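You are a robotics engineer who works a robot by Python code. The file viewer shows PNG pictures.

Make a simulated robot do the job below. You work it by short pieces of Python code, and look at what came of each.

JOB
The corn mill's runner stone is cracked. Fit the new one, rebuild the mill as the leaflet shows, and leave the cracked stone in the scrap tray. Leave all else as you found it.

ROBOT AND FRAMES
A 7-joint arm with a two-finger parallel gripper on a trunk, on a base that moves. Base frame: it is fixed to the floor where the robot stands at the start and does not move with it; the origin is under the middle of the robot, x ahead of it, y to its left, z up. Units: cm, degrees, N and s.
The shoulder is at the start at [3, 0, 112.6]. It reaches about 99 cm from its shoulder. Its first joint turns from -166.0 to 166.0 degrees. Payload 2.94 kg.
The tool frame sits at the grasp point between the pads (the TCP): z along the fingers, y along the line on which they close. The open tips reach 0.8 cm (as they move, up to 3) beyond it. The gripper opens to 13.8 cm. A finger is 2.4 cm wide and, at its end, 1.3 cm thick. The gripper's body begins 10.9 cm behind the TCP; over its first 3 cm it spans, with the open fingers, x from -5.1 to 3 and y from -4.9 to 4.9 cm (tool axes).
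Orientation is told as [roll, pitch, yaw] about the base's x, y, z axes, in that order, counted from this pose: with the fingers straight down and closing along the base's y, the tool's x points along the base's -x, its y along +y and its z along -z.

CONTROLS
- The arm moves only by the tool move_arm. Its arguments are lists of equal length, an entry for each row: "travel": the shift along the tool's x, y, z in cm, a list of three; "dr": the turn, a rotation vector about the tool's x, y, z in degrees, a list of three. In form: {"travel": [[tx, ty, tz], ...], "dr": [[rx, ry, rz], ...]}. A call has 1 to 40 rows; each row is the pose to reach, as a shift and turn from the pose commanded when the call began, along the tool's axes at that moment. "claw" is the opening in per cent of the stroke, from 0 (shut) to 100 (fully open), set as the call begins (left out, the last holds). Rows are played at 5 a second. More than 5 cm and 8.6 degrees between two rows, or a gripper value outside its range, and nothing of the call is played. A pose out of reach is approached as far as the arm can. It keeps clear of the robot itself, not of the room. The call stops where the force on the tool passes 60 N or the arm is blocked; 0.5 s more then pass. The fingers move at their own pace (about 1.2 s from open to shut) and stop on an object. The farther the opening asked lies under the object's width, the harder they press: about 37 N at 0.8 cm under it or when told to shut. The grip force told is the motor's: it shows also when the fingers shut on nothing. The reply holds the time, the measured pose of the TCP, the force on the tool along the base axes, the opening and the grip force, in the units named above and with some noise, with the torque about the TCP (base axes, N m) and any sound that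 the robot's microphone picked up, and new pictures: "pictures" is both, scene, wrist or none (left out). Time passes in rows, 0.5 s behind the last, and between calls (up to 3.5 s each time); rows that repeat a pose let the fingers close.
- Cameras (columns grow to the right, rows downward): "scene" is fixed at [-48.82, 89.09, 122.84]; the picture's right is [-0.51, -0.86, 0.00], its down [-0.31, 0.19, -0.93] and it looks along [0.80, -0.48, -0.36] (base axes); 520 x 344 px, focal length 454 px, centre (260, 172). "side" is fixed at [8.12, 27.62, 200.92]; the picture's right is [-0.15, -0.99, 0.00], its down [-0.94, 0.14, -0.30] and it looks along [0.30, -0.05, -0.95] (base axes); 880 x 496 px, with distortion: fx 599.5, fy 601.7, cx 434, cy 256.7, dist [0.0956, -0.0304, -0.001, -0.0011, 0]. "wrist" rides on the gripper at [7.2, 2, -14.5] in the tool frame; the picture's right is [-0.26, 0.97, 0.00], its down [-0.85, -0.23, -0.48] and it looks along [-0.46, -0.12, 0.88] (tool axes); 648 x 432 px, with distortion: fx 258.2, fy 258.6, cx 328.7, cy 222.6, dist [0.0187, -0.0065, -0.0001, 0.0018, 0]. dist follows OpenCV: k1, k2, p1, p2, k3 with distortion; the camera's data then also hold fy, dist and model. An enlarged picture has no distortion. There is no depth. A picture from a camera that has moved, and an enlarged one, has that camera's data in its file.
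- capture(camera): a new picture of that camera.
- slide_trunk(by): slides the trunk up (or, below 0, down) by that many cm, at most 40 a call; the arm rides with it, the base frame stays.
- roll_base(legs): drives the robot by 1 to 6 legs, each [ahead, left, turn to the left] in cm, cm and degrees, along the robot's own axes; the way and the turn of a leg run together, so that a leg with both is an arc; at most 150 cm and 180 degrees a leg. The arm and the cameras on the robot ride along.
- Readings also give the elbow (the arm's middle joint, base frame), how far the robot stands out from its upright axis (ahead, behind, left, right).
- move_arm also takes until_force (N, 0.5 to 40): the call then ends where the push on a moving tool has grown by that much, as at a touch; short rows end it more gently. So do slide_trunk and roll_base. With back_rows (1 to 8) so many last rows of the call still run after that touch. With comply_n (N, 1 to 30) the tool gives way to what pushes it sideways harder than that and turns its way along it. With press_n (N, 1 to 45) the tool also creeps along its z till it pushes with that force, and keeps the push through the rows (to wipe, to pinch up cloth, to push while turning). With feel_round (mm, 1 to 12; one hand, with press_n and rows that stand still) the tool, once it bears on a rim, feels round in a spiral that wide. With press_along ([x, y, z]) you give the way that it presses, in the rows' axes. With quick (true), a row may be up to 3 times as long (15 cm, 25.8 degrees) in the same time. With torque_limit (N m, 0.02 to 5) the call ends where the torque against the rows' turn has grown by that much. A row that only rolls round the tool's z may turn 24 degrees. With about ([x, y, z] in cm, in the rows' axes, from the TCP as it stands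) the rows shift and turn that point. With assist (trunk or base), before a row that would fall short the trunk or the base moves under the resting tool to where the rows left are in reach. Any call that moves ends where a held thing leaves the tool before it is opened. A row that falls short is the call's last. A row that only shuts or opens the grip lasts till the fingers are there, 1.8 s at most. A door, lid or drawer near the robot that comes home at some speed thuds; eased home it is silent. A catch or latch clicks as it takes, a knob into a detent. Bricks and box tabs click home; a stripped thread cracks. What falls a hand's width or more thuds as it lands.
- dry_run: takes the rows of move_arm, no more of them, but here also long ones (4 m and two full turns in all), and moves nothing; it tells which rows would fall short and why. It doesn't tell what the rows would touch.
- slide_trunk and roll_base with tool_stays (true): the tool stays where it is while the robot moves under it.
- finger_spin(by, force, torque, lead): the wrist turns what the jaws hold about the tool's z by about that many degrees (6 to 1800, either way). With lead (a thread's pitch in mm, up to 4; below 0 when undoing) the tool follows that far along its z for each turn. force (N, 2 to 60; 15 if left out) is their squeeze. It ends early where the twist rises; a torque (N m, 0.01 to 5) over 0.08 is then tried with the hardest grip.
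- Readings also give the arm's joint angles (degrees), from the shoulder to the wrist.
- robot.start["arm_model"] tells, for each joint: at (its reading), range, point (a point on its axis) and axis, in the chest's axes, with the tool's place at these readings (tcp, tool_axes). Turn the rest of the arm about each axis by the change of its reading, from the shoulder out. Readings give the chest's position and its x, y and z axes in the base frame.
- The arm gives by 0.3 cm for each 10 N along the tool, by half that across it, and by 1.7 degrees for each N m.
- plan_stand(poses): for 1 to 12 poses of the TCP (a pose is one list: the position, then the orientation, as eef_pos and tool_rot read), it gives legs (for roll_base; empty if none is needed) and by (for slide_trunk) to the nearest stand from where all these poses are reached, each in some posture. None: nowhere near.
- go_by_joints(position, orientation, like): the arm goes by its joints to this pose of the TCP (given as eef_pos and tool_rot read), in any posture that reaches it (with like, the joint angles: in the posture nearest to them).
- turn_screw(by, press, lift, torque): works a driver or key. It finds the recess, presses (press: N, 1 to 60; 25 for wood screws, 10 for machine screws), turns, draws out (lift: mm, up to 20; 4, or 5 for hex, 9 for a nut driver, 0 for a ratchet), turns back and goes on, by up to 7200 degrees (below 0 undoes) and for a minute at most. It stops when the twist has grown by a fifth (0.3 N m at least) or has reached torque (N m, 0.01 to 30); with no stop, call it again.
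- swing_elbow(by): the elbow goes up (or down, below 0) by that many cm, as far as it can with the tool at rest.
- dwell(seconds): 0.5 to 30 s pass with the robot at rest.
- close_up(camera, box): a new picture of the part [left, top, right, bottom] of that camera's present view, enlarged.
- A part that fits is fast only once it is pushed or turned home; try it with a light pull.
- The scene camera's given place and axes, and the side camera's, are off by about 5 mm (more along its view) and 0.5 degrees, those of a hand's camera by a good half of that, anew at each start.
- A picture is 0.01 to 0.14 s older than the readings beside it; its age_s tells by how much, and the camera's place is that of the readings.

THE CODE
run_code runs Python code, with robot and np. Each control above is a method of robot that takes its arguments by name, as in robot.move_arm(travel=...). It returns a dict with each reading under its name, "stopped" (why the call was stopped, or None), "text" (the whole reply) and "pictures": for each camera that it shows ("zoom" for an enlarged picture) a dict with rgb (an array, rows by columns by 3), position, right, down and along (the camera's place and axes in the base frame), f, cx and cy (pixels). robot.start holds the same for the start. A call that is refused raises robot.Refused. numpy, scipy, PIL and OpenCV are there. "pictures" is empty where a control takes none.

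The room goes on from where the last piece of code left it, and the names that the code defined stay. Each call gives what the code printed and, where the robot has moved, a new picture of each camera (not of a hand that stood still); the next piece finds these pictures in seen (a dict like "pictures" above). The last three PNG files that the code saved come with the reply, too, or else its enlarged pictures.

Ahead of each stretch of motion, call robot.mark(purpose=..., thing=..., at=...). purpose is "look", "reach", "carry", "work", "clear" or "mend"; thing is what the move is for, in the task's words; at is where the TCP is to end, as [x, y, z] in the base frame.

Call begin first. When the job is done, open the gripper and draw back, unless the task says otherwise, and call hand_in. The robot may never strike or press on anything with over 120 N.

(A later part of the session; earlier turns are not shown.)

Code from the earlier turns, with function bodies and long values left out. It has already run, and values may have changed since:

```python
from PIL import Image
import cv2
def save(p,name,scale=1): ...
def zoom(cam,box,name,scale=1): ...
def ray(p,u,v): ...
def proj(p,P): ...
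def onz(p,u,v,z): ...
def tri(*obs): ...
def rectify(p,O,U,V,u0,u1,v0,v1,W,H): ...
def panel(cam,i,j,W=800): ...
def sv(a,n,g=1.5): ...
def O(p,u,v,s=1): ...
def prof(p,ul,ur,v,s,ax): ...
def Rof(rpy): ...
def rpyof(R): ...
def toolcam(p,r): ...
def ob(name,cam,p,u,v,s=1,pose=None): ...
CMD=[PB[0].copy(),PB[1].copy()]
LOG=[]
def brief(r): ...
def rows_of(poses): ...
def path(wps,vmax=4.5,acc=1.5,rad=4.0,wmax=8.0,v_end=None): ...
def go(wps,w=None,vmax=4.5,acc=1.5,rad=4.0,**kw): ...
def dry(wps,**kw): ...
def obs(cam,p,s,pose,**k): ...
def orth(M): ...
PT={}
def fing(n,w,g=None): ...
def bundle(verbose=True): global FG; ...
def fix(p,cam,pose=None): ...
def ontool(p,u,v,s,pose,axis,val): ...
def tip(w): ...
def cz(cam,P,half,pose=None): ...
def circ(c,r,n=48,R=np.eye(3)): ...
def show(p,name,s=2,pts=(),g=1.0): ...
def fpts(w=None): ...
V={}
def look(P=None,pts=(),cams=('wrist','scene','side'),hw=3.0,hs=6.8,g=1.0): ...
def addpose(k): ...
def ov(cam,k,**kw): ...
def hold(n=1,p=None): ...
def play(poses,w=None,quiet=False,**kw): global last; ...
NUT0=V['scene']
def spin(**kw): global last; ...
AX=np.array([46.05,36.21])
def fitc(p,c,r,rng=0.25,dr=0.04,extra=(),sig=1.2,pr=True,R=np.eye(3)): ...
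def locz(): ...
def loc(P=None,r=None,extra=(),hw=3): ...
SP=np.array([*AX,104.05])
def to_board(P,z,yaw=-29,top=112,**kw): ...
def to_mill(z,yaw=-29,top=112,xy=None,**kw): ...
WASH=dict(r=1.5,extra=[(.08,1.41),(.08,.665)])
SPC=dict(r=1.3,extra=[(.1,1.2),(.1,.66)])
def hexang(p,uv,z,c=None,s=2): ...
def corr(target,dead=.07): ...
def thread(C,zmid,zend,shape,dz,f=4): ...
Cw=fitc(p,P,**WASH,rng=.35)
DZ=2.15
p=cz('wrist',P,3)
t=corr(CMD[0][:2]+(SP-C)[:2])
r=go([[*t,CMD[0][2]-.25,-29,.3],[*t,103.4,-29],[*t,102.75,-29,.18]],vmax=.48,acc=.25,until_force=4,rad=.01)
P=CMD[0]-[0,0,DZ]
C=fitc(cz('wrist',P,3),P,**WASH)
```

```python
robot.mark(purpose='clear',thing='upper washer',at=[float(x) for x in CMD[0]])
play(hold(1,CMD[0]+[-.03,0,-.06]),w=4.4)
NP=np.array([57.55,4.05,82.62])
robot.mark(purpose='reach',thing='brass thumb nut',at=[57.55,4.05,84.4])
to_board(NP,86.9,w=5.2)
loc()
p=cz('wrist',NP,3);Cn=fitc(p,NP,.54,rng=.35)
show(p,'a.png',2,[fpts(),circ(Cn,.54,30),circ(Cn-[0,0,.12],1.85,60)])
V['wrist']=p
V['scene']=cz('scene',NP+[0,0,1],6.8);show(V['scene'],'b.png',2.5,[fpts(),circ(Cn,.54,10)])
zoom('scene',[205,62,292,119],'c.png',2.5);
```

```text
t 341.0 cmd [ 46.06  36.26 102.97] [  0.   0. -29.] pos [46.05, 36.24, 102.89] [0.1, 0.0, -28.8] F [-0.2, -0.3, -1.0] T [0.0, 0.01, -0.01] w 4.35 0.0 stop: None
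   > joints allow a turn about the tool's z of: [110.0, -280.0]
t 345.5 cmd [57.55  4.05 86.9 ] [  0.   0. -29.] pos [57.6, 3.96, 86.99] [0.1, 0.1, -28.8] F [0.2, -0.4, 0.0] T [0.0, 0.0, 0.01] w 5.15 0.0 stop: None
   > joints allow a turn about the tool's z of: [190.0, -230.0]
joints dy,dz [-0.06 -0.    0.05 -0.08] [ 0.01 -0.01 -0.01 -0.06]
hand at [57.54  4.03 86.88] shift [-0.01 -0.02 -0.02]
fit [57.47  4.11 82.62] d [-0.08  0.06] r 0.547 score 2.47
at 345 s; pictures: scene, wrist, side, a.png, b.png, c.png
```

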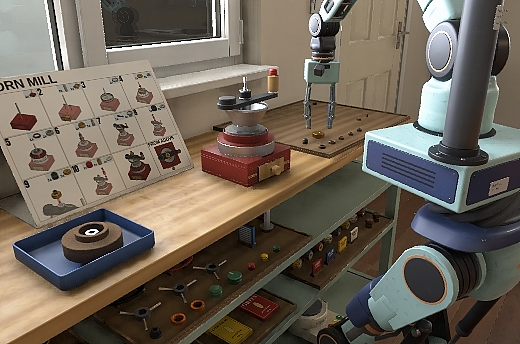

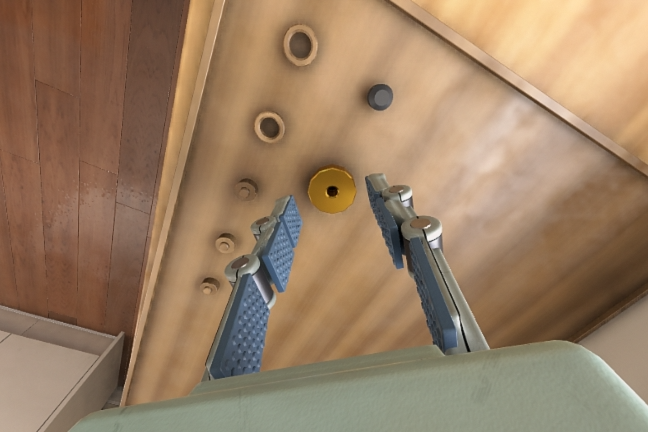

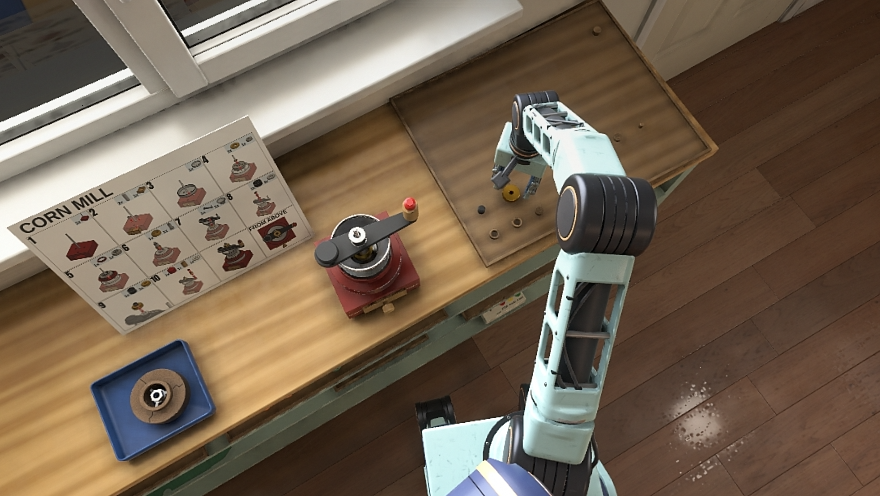

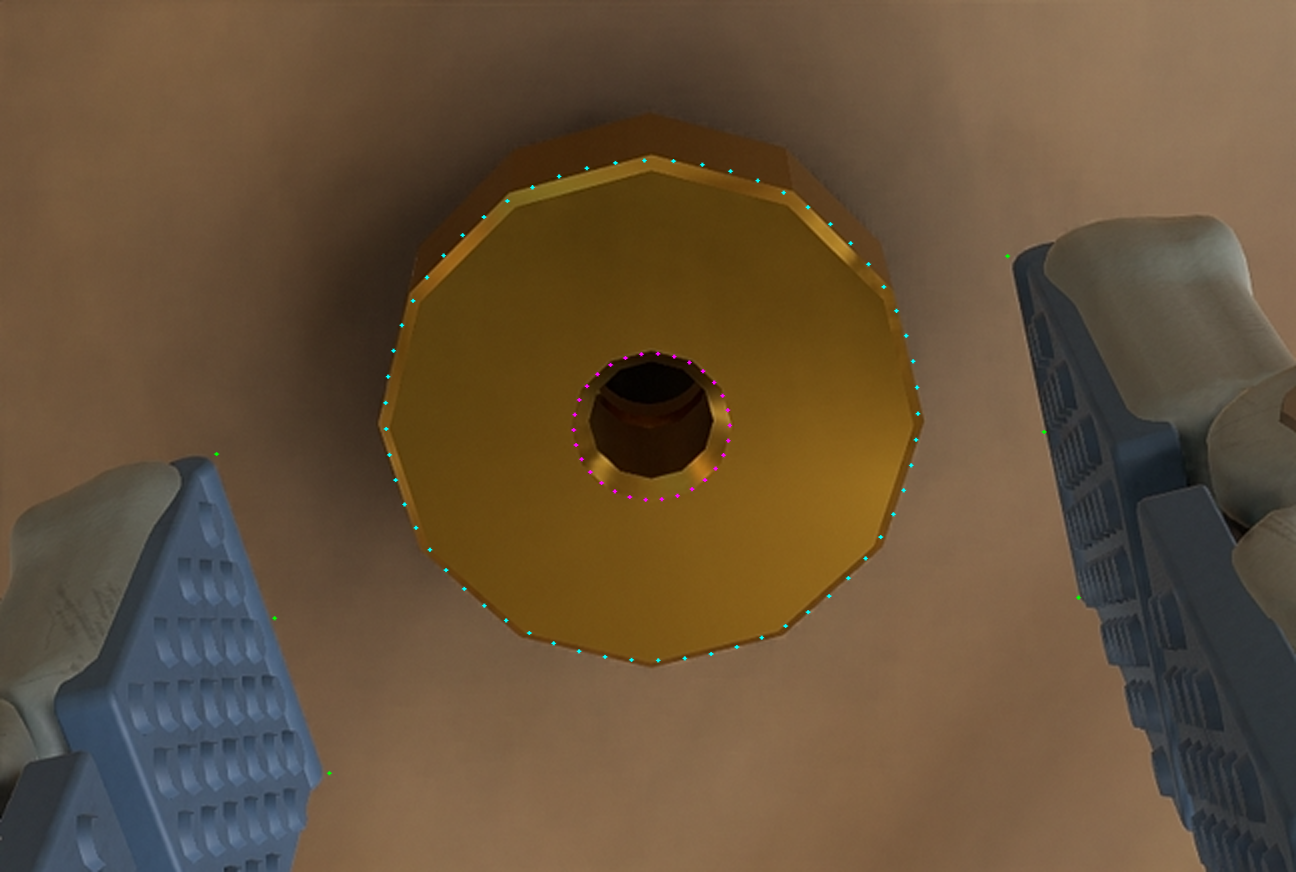

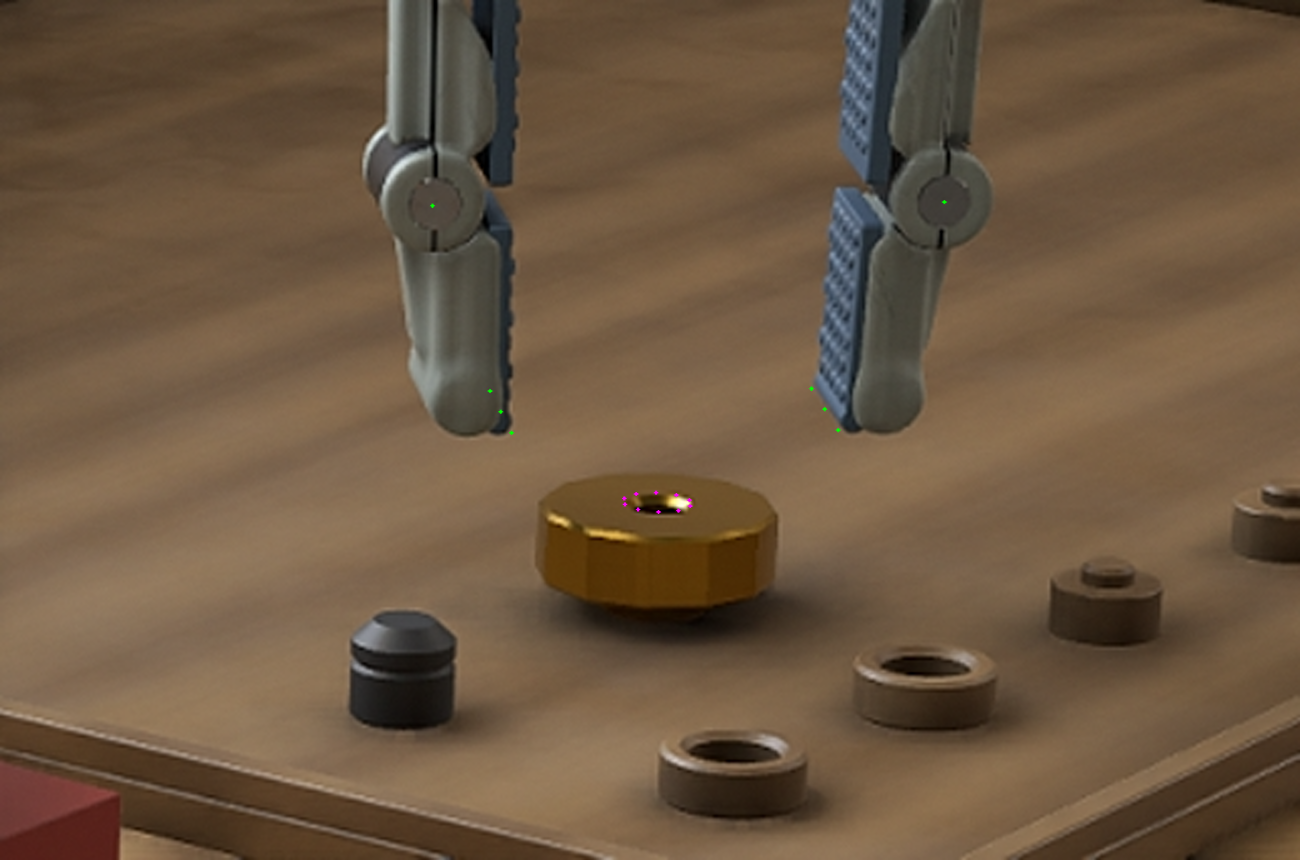

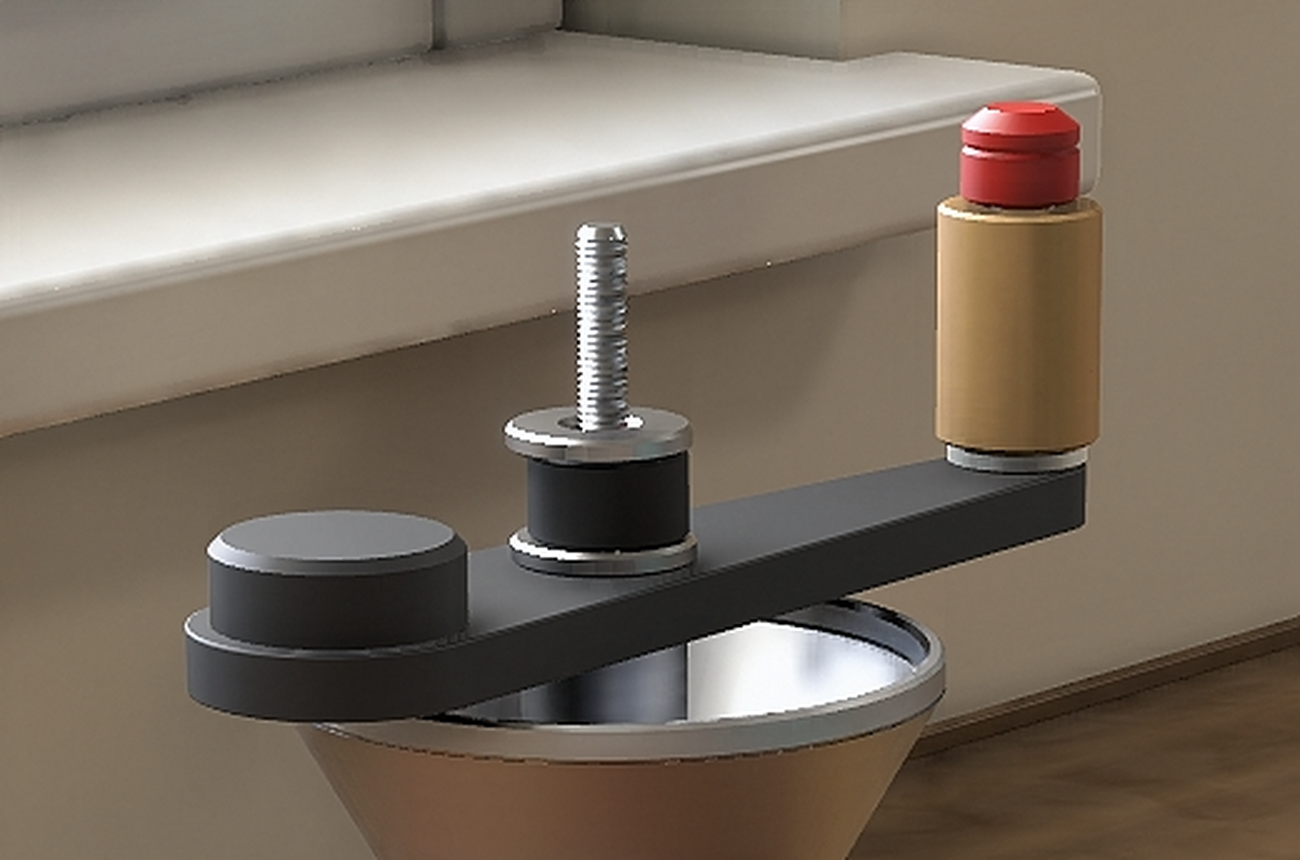

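```python
t=corr(Cn[:2]+[.02,0])
go([[*t,84.3,-29]],vmax=1.0,acc=.6,rad=.01)
r=play(hold(1),w=3.1)
assert 3.4<r['gripper_width']<3.8 and r['gripper_force']>5
loc();DZ=CMD[0][2]-82.6;print('DZ',DZ)
p=cz('wrist',NP,3);Cn=fitc(p,CMD[0]-[0,0,DZ],.54,rng=.35);print('in hand',Cn-CMD[0]);NH=Cn-CMD[0];PN0=p;CMDN=CMD[0].copy()
robot.mark(purpose='carry',thing='brass thumb nut',at=[46.05,36.21,104.8])
to_mill(108.0)
loc()
P=CMD[0]-[0,0,DZ]
p=cz('wrist',P-[0,0,2],3.6);C=fitc(p,P,.54);print('off',C-SP,'in hand',C-CMD[0])
V['wrist']=p
show(p,'a.png',2,[fpts(),circ(C,.54,30),circ([*AX,98.96],1.5,60),circ([*AX,100.77],1.5,60)])
V['scene']=cz('scene',P-[0,0,1.5],6.8);show(V['scene'],'b.png',2.5,[fpts(),circ(C,.54,10),circ(SP,.3,8)])
V['side']=cz('side',P,7.4);show(V['side'],'c.png',1.5,[fpts(),circ(C,.54,12),circ(SP,.3,8)])
```

```text
t 346.8 cmd [57.52  4.06 84.3 ] [  0.   0. -29.] pos [57.48, 4.08, 84.22] [0.1, 0.0, -28.8] F [0.4, 0.9, 0.1] T [0.01, -0.02, 0.02] w 5.15 0.0 stop: None
   > joints allow a turn about the tool's z of: [190.0, -230.0]
t 347.9 cmd [57.52  4.06 84.3 ] [  0.   0. -29.] pos [57.46, 4.09, 84.19] [0.1, 0.0, -28.8] F [-0.2, 0.1, -0.4] T [-0.03, -0.02, 0.04] w 3.68 21.6 stop: None
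   > mean force: [-0.19, 0.07, 0.24]
   > joints allow a turn about the tool's z of: [190.0, -230.0]
joints dy,dz [-0.06  0.08  0.04 -0.03] [-0.04 -0.09 -0.07 -0.09]
hand at [57.53  4.07 84.23] shift [ 0.    0.01 -0.07]
DZ 1.6281513003510923
fit [57.56  4.05 82.6 ] d [ 0.03 -0.01] r 0.544 score 2.96
in hand [ 0.03 -0.01 -1.63]
t 352.1 cmd [ 46.05  36.21 108.  ] [  0.   0. -29.] pos [46.01, 36.12, 107.99] [0.1, 0.0, -28.8] F [0.8, 0.5, -0.7] T [0.03, 0.01, -0.02] w 3.68 21.5 stop: None
   > joints allow a turn about the tool's z of: [110.0, -280.0]
joints dy,dz [-0.12 -0.02 -0.04 -0.13] [ 0.02 -0.01 -0.02 -0.03]
hand at [ 46.01  36.14 107.99] shift [-0.04 -0.07 -0.01]
fit [ 46.04  36.13 106.36] d [ 0.03 -0.01] r 0.542 score 5.62
off [-0.01 -0.08  2.31] in hand [ 0.03 -0.01 -1.63]
at 352 s; pictures: scene, wrist, side, a.png, b.png, c.png
```

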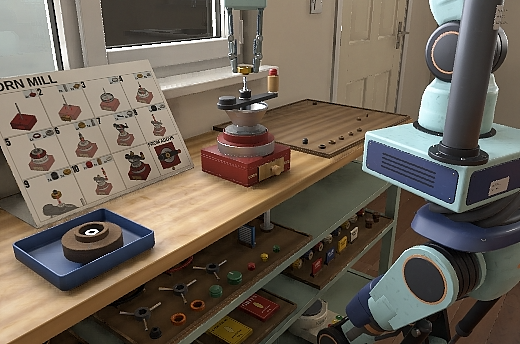

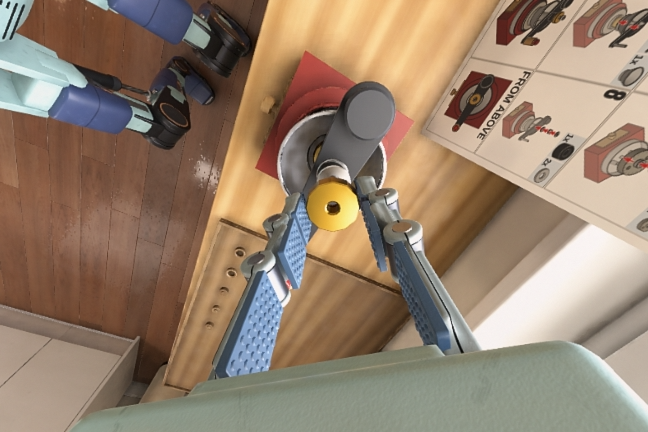

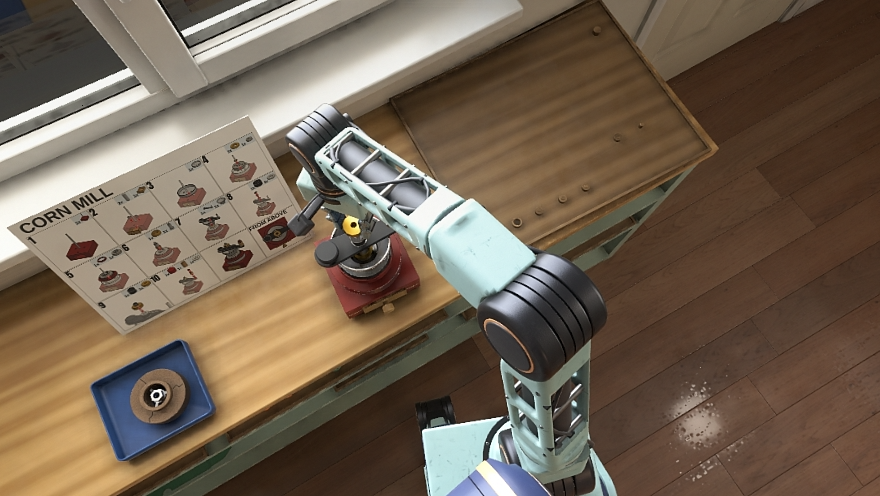

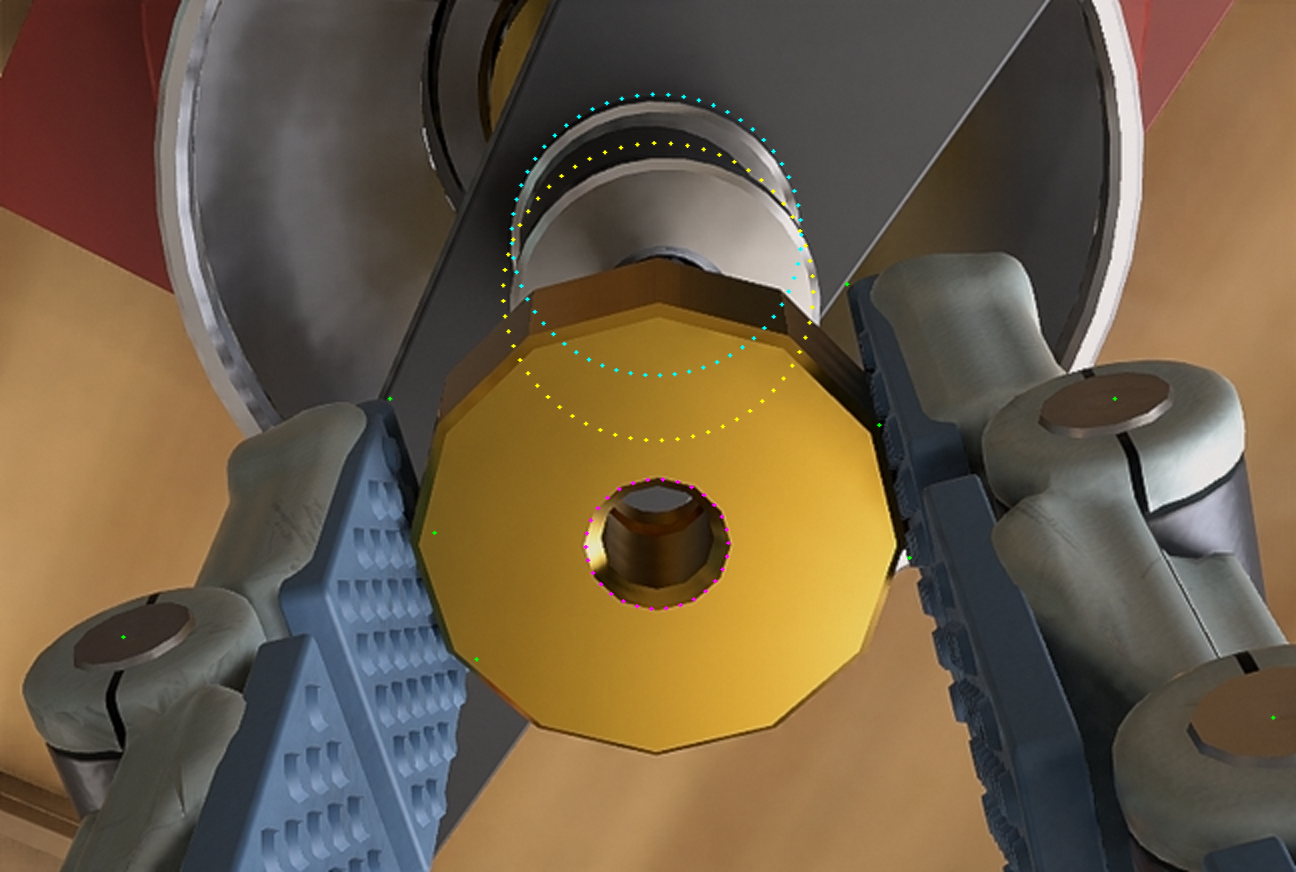

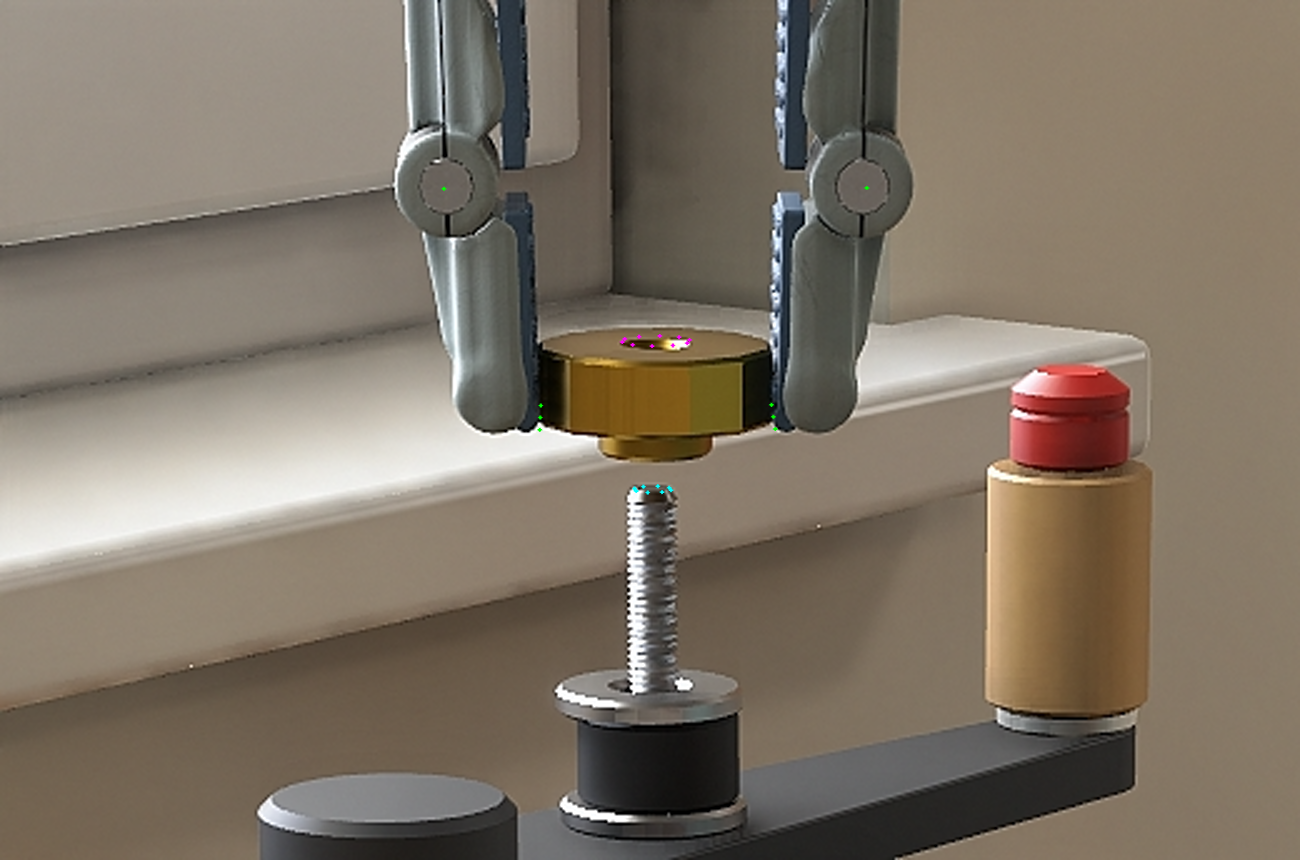

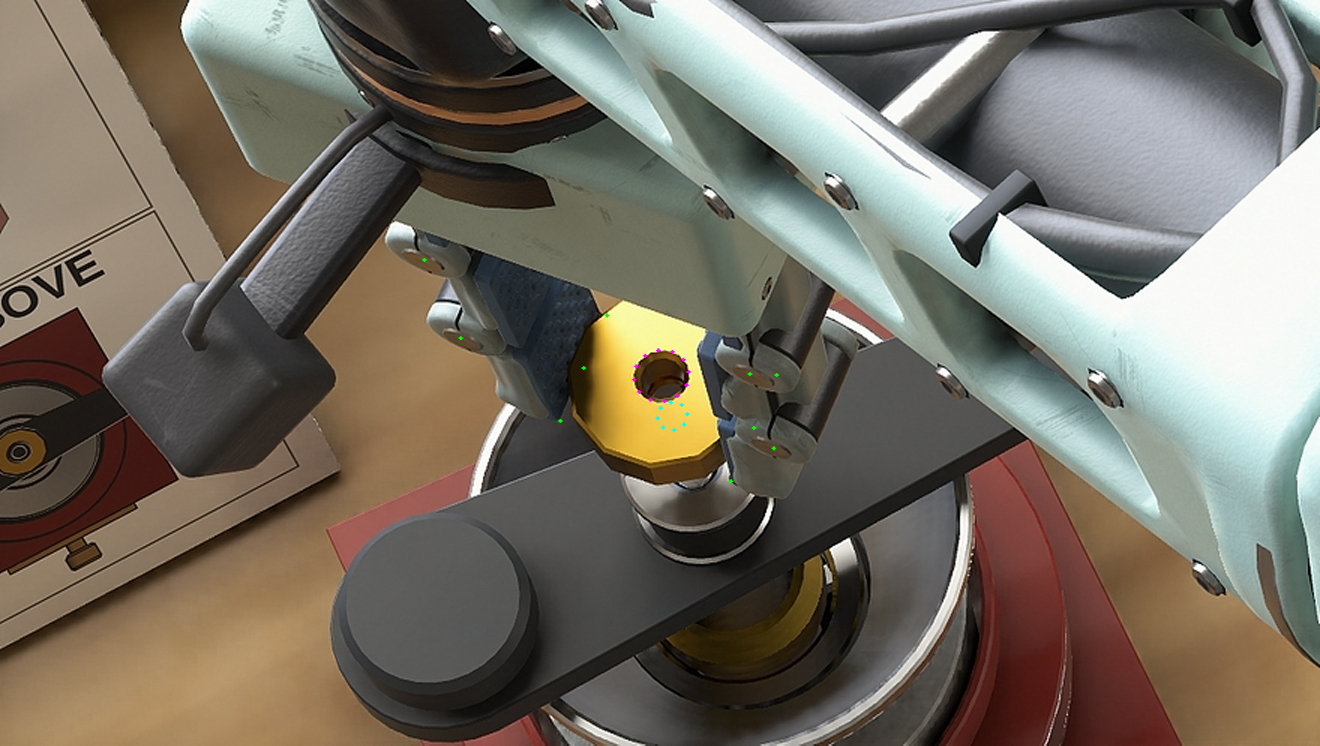

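```python
LW=np.array([46.09,36.20,98.96])
for i in range(3):
    p=cz('wrist',P-[0,0,3.5],3.4)
    a=fitc(p,LW,1.5,extra=[(.08,1.41)],dr=.005);b=fitc(p,[46.15,36.23,100.77],1.5,extra=[(.08,1.41),(.08,.665)],dr=.005)
    s=cz('side',P,7.4);c=fitc(s,P,.54,rng=.2)
    d=fitc(s,LW,1.5,extra=[(.08,1.41)],dr=.005)
show(p,'a.png',2,[circ(a,1.5,60),circ(b,1.5,60),circ(b+[0,0,.08],.665,30)])
```

```text
fit [46.1  36.15 98.96] d [ 0.01 -0.05] r 1.505 score 5.48
fit [ 46.2   36.16 100.77] d [ 0.05 -0.07] r 1.500 score 5.48
fit [ 46.03  36.13 106.36] d [ 0.01 -0.01] r 0.542 score 8.21
fit [46.12 36.22 98.96] d [0.03 0.02] r 1.505 score 5.58
fit [46.1  36.15 98.96] d [ 0.01 -0.05] r 1.505 score 5.60
fit [ 46.2   36.16 100.77] d [ 0.05 -0.07] r 1.500 score 5.66
fit [ 46.03  36.13 106.36] d [ 0.01 -0.01] r 0.542 score 8.21
fit [46.12 36.21 98.96] d [0.03 0.01] r 1.505 score 5.58
fit [46.1  36.15 98.96] d [ 0.01 -0.05] r 1.504 score 5.50
fit [ 46.2   36.16 100.77] d [ 0.05 -0.07] r 1.500 score 5.54
fit [ 46.03  36.13 106.36] d [ 0.01 -0.01] r 0.542 score 8.21
fit [46.11 36.22 98.96] d [0.02 0.02] r 1.502 score 5.59
at 352 s; pictures: a.png
```

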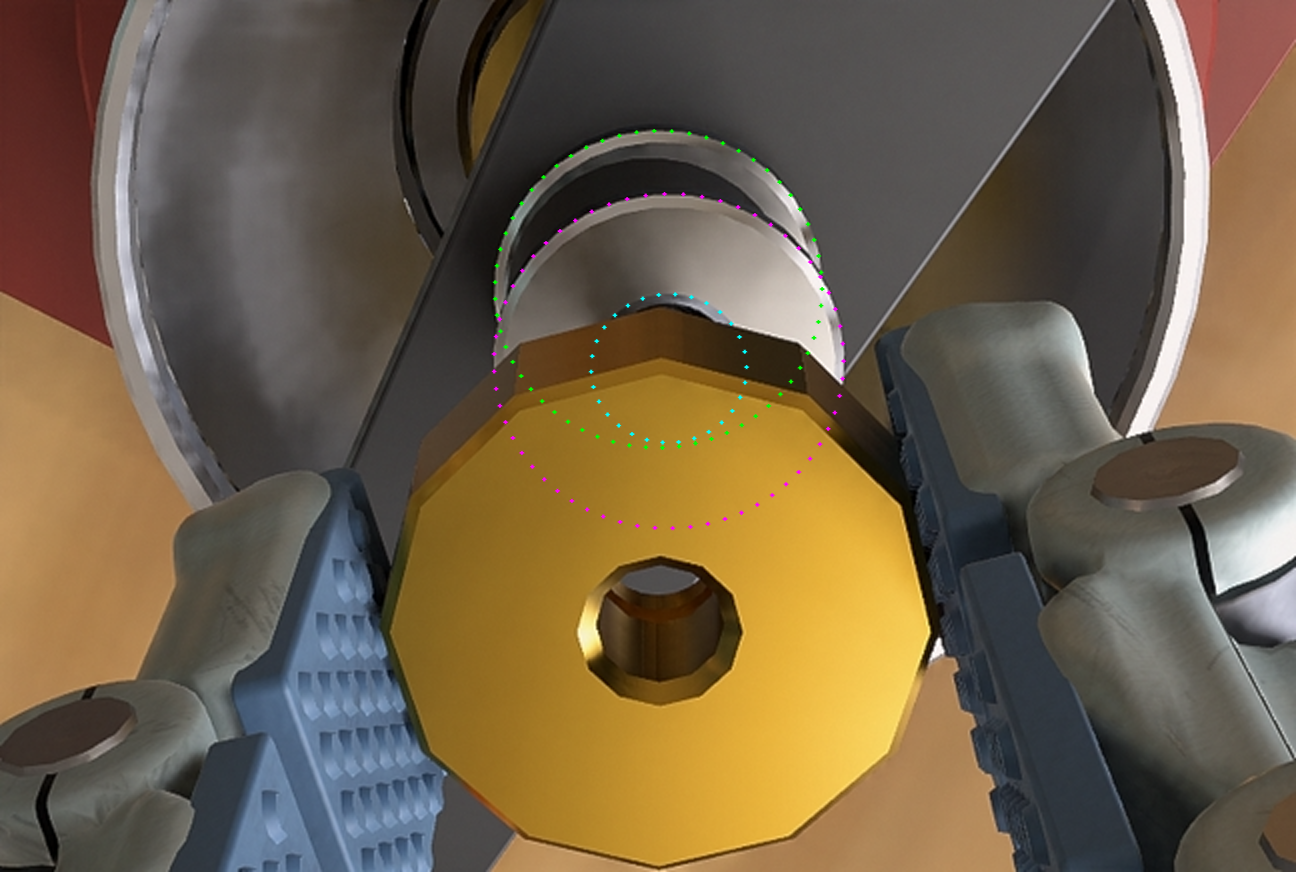

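```python
t=CMD[0][:2]+np.array([.02,.035])
r=go([[*t,CMD[0][2]-.2,-29,.2],[*t,107.0,-29,.2],[*t,105.3,-29],[*t,104.55,-29,.15]],vmax=.4,acc=.2,until_force=5,rad=.01)
loc()
look()
```

```text
t 355.6 cmd [ 46.03  36.18 104.55] [  0.   0. -29.] pos [45.95, 36.21, 104.73] [0.3, 0.0, -28.7] F [0.1, -0.5, 2.6] T [-0.07, 0.06, 0.0] w 3.68 21.8 stop: None
   > joints allow a turn about the tool's z of: [110.0, -280.0]
joints dy,dz [-0.03  0.07  0.07 -0.03] [0.24 0.24 0.21 0.21]
hand at [ 46.04  36.2  104.78] shift [0.01 0.02 0.23]
at 356 s; pictures: scene, wrist, side, a.png, b.png, c.png
```

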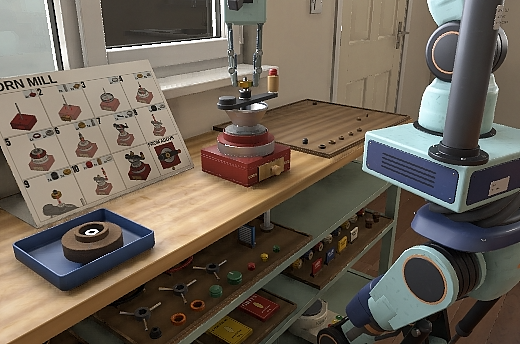

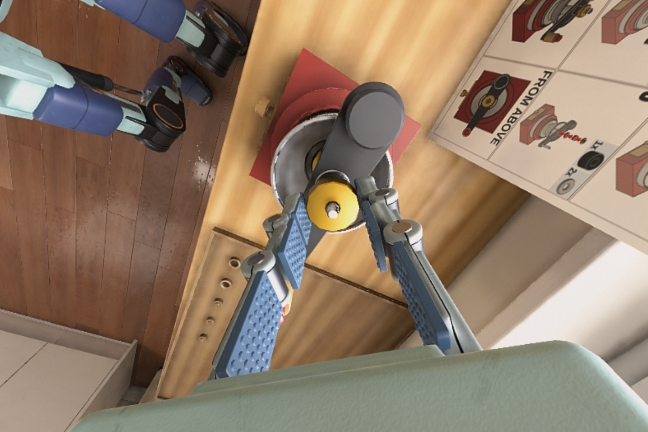

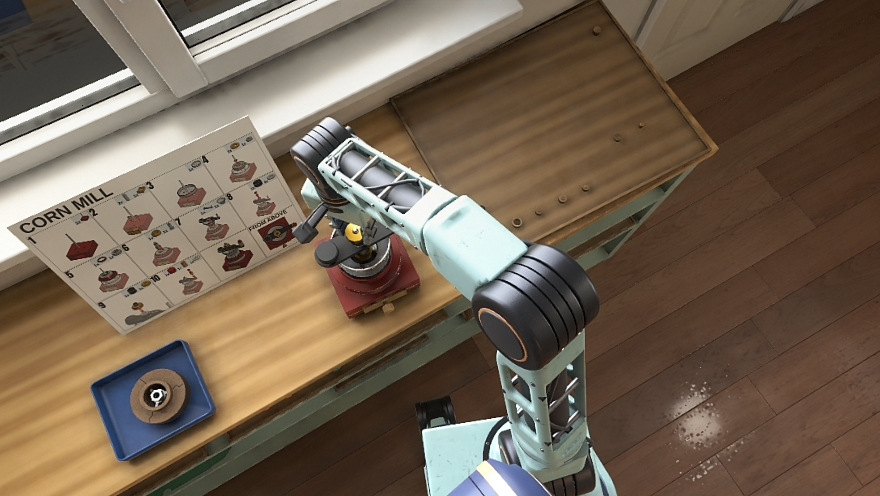

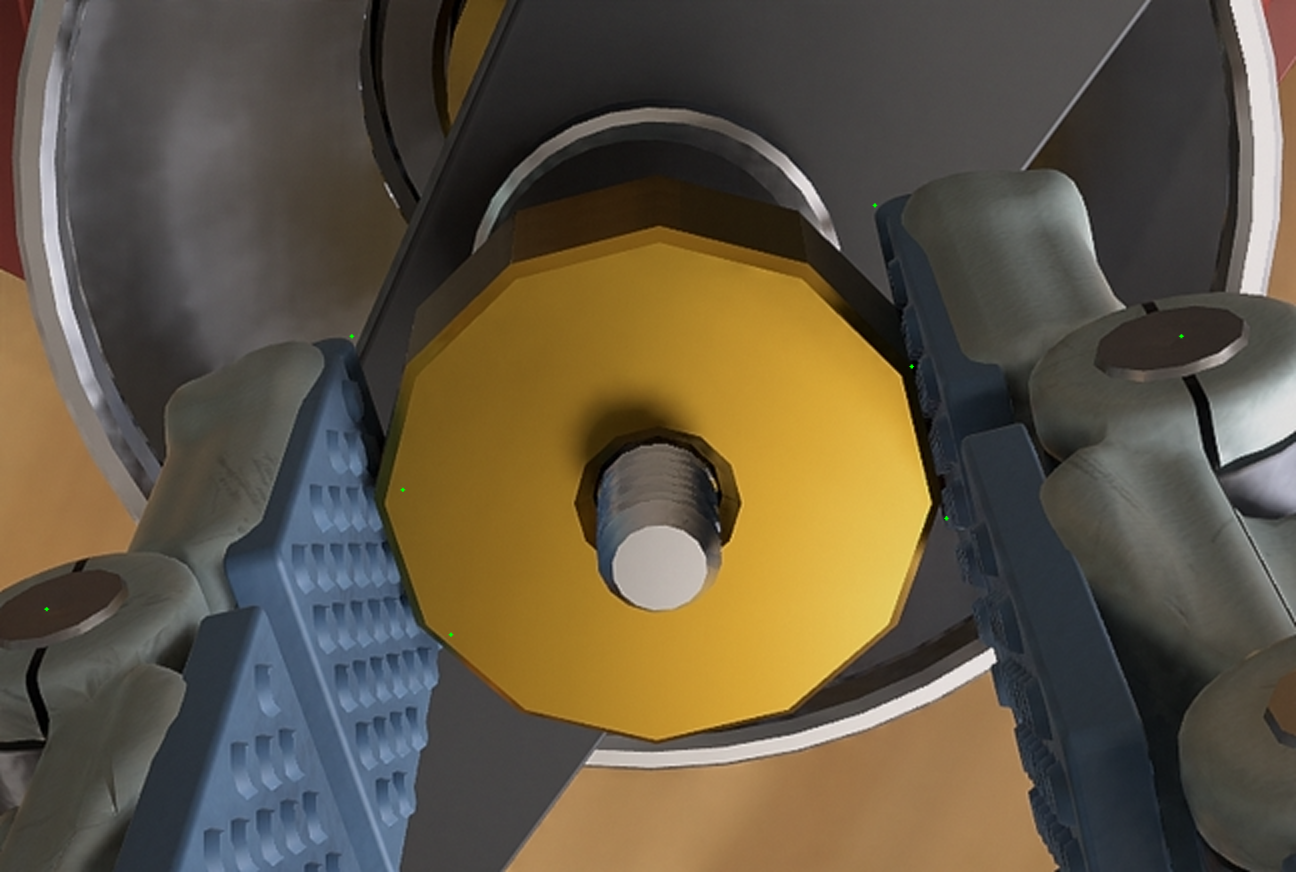

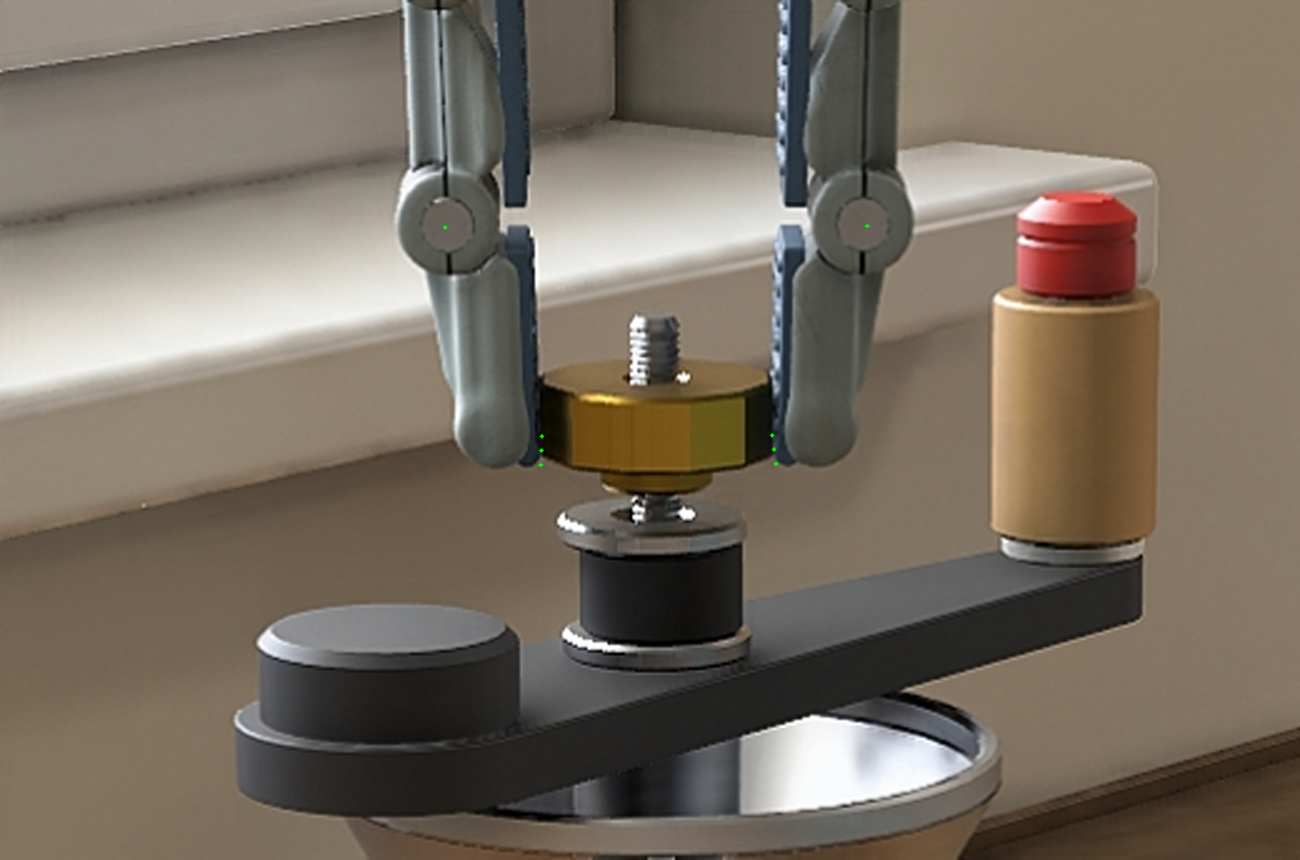

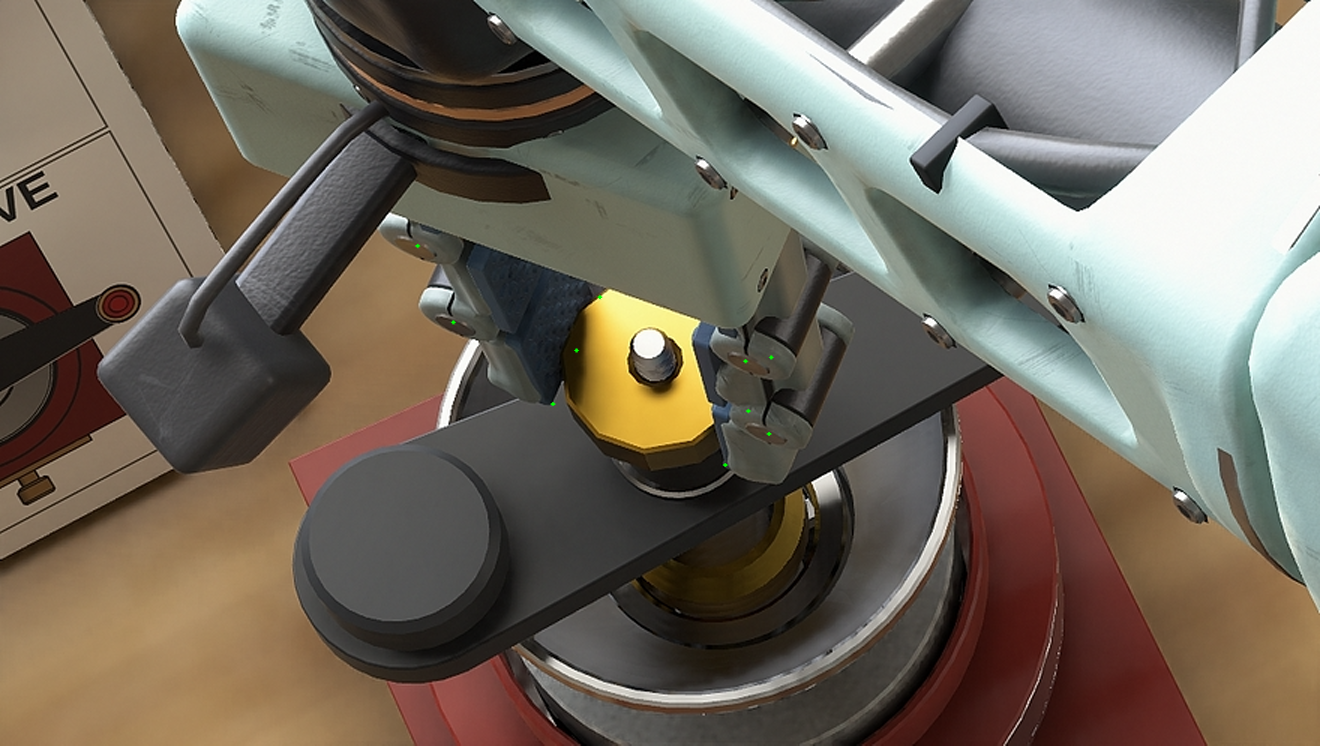

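```python
zoom('scene',[15,150,135,229],'a.png',2.5)
zoom('side',[90,255,230,334],'b.png',1.5)
for l in LOG[:22]: print(l[0],l[2]['t'],l[2]['wrist_force'],l[2]['wrist_torque'],l[2]['gripper_width'],l[2]['stopped'])
Image.fromarray(cv2.resize(NUT0['rgb'],None,fx=2.5,fy=2.5,interpolation=cv2.INTER_CUBIC)).save('c.png')
print({k:v for k,v in NUT0.items() if k not in('rgb','raw','gx','gy')})
```

```text
[ 45.2  36.1 112.5] 6.9 [-0.2, -0.7, -1.1] [-0.01, 0.01, 0.0] 4.13 None
[ 46.11  36.2  105.85] 8.5 [-0.2, 0.2, -0.1] [0.03, -0.01, -0.01] 4.13 None
[ 46.1   36.21 105.85] 9.4 [-0.8, -1.2, -0.3] [0.01, 0.02, 0.02] 1.54 None
[ 46.1   36.21 108.5 ] 11.8 [-0.7, -0.1, 0.4] [0.0, 0.01, -0.01] 1.54 None
[55.  10.8 84.3] 15.9 [-0.2, 0.1, -0.7] [0.02, 0.02, 0.01] 1.54 None
[54.99 10.85 83.64] 18.1 [-0.6, -0.1, -0.5] [0.03, 0.0, -0.02] 1.54 stopped in row 9: the force on the tool changed by as much as was asked; the commanded pose now lies on the row's line, as far along as the tool got
[55.   10.8  83.72] 18.6 [-0.5, -0.6, -0.9] [-0.02, -0.01, 0.02] 2.6 None
[ 46.05  36.21 104.2 ] 23.1 [0.0, 0.6, 0.2] [-0.01, 0.03, 0.0] 5.0 None
[ 46.04  36.27 108.2 ] 81.4 [0.5, -0.2, -1.3] [0.0, 0.02, -0.01] 3.68 None
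[57.5  4.  84.9] 86.9 [0.1, -0.8, -1.5] [0.01, -0.01, -0.02] 3.68 None
[57.5   4.   84.48] 88.7 [0.1, -0.4, 0.8] [0.0, -0.03, 0.0] 3.68 stopped in row 6: the force on the tool changed by as much as was asked; the commanded pose now lies on the row's line, as far along as the tool got
[57.5   4.   84.48] 89.2 [-0.1, 0.4, -0.7] [0.01, 0.03, 0.01] 4.73 None
[ 46.05  36.21 103.05] 95.0 [-0.1, -1.0, -1.0] [0.05, -0.02, 0.01] 4.73 None
[ 46.05  36.19 103.  ] 95.7 [-0.4, -0.3, -0.7] [-0.02, -0.02, -0.02] 2.95 None
[ 46.05  36.19 107.2 ] 98.0 [0.6, 0.3, -0.3] [0.02, -0.02, 0.02] 2.95 None
[ 56.77 -12.23  85.  ] 102.8 [0.0, 0.1, -0.6] [-0.01, -0.03, 0.02] 2.95 None
[ 56.77 -12.23  84.07] 103.8 [0.0, -0.9, 1.4] [-0.01, 0.0, 0.02] 2.95 None
[ 56.77 -12.23  84.07] 104.6 [-0.9, -0.6, 0.0] [0.0, 0.01, 0.03] 4.16 None
[ 46.05  36.21 102.3 ] 109.9 [0.8, 0.2, -0.6] [-0.01, 0.03, 0.0] 4.16 None
[ 46.04  36.25 102.29] 110.9 [0.3, -0.6, -0.1] [0.03, -0.04, -0.01] 2.55 None
[ 46.04  36.25 107.8 ] 113.7 [-0.3, 0.0, -0.1] [0.04, 0.0, 0.05] 2.55 None
[54.86 -6.79 85.75] 118.3 [-0.4, -0.8, -0.9] [0.01, 0.01, 0.04] 2.55 None
{'position': array([-48.26,  89.35, 122.33]), 'right': array([-0.52, -0.86,  0.  ]), 'down': array([-0.31,  0.19, -0.93]), 'along': array([ 0.8 , -0.48, -0.37]), 'f': 2739.2, 'cx': 350.4, 'cy': 687.0, 'age_s': 0.102}
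at 356 s; pictures: a.png, b.png, c.png
```

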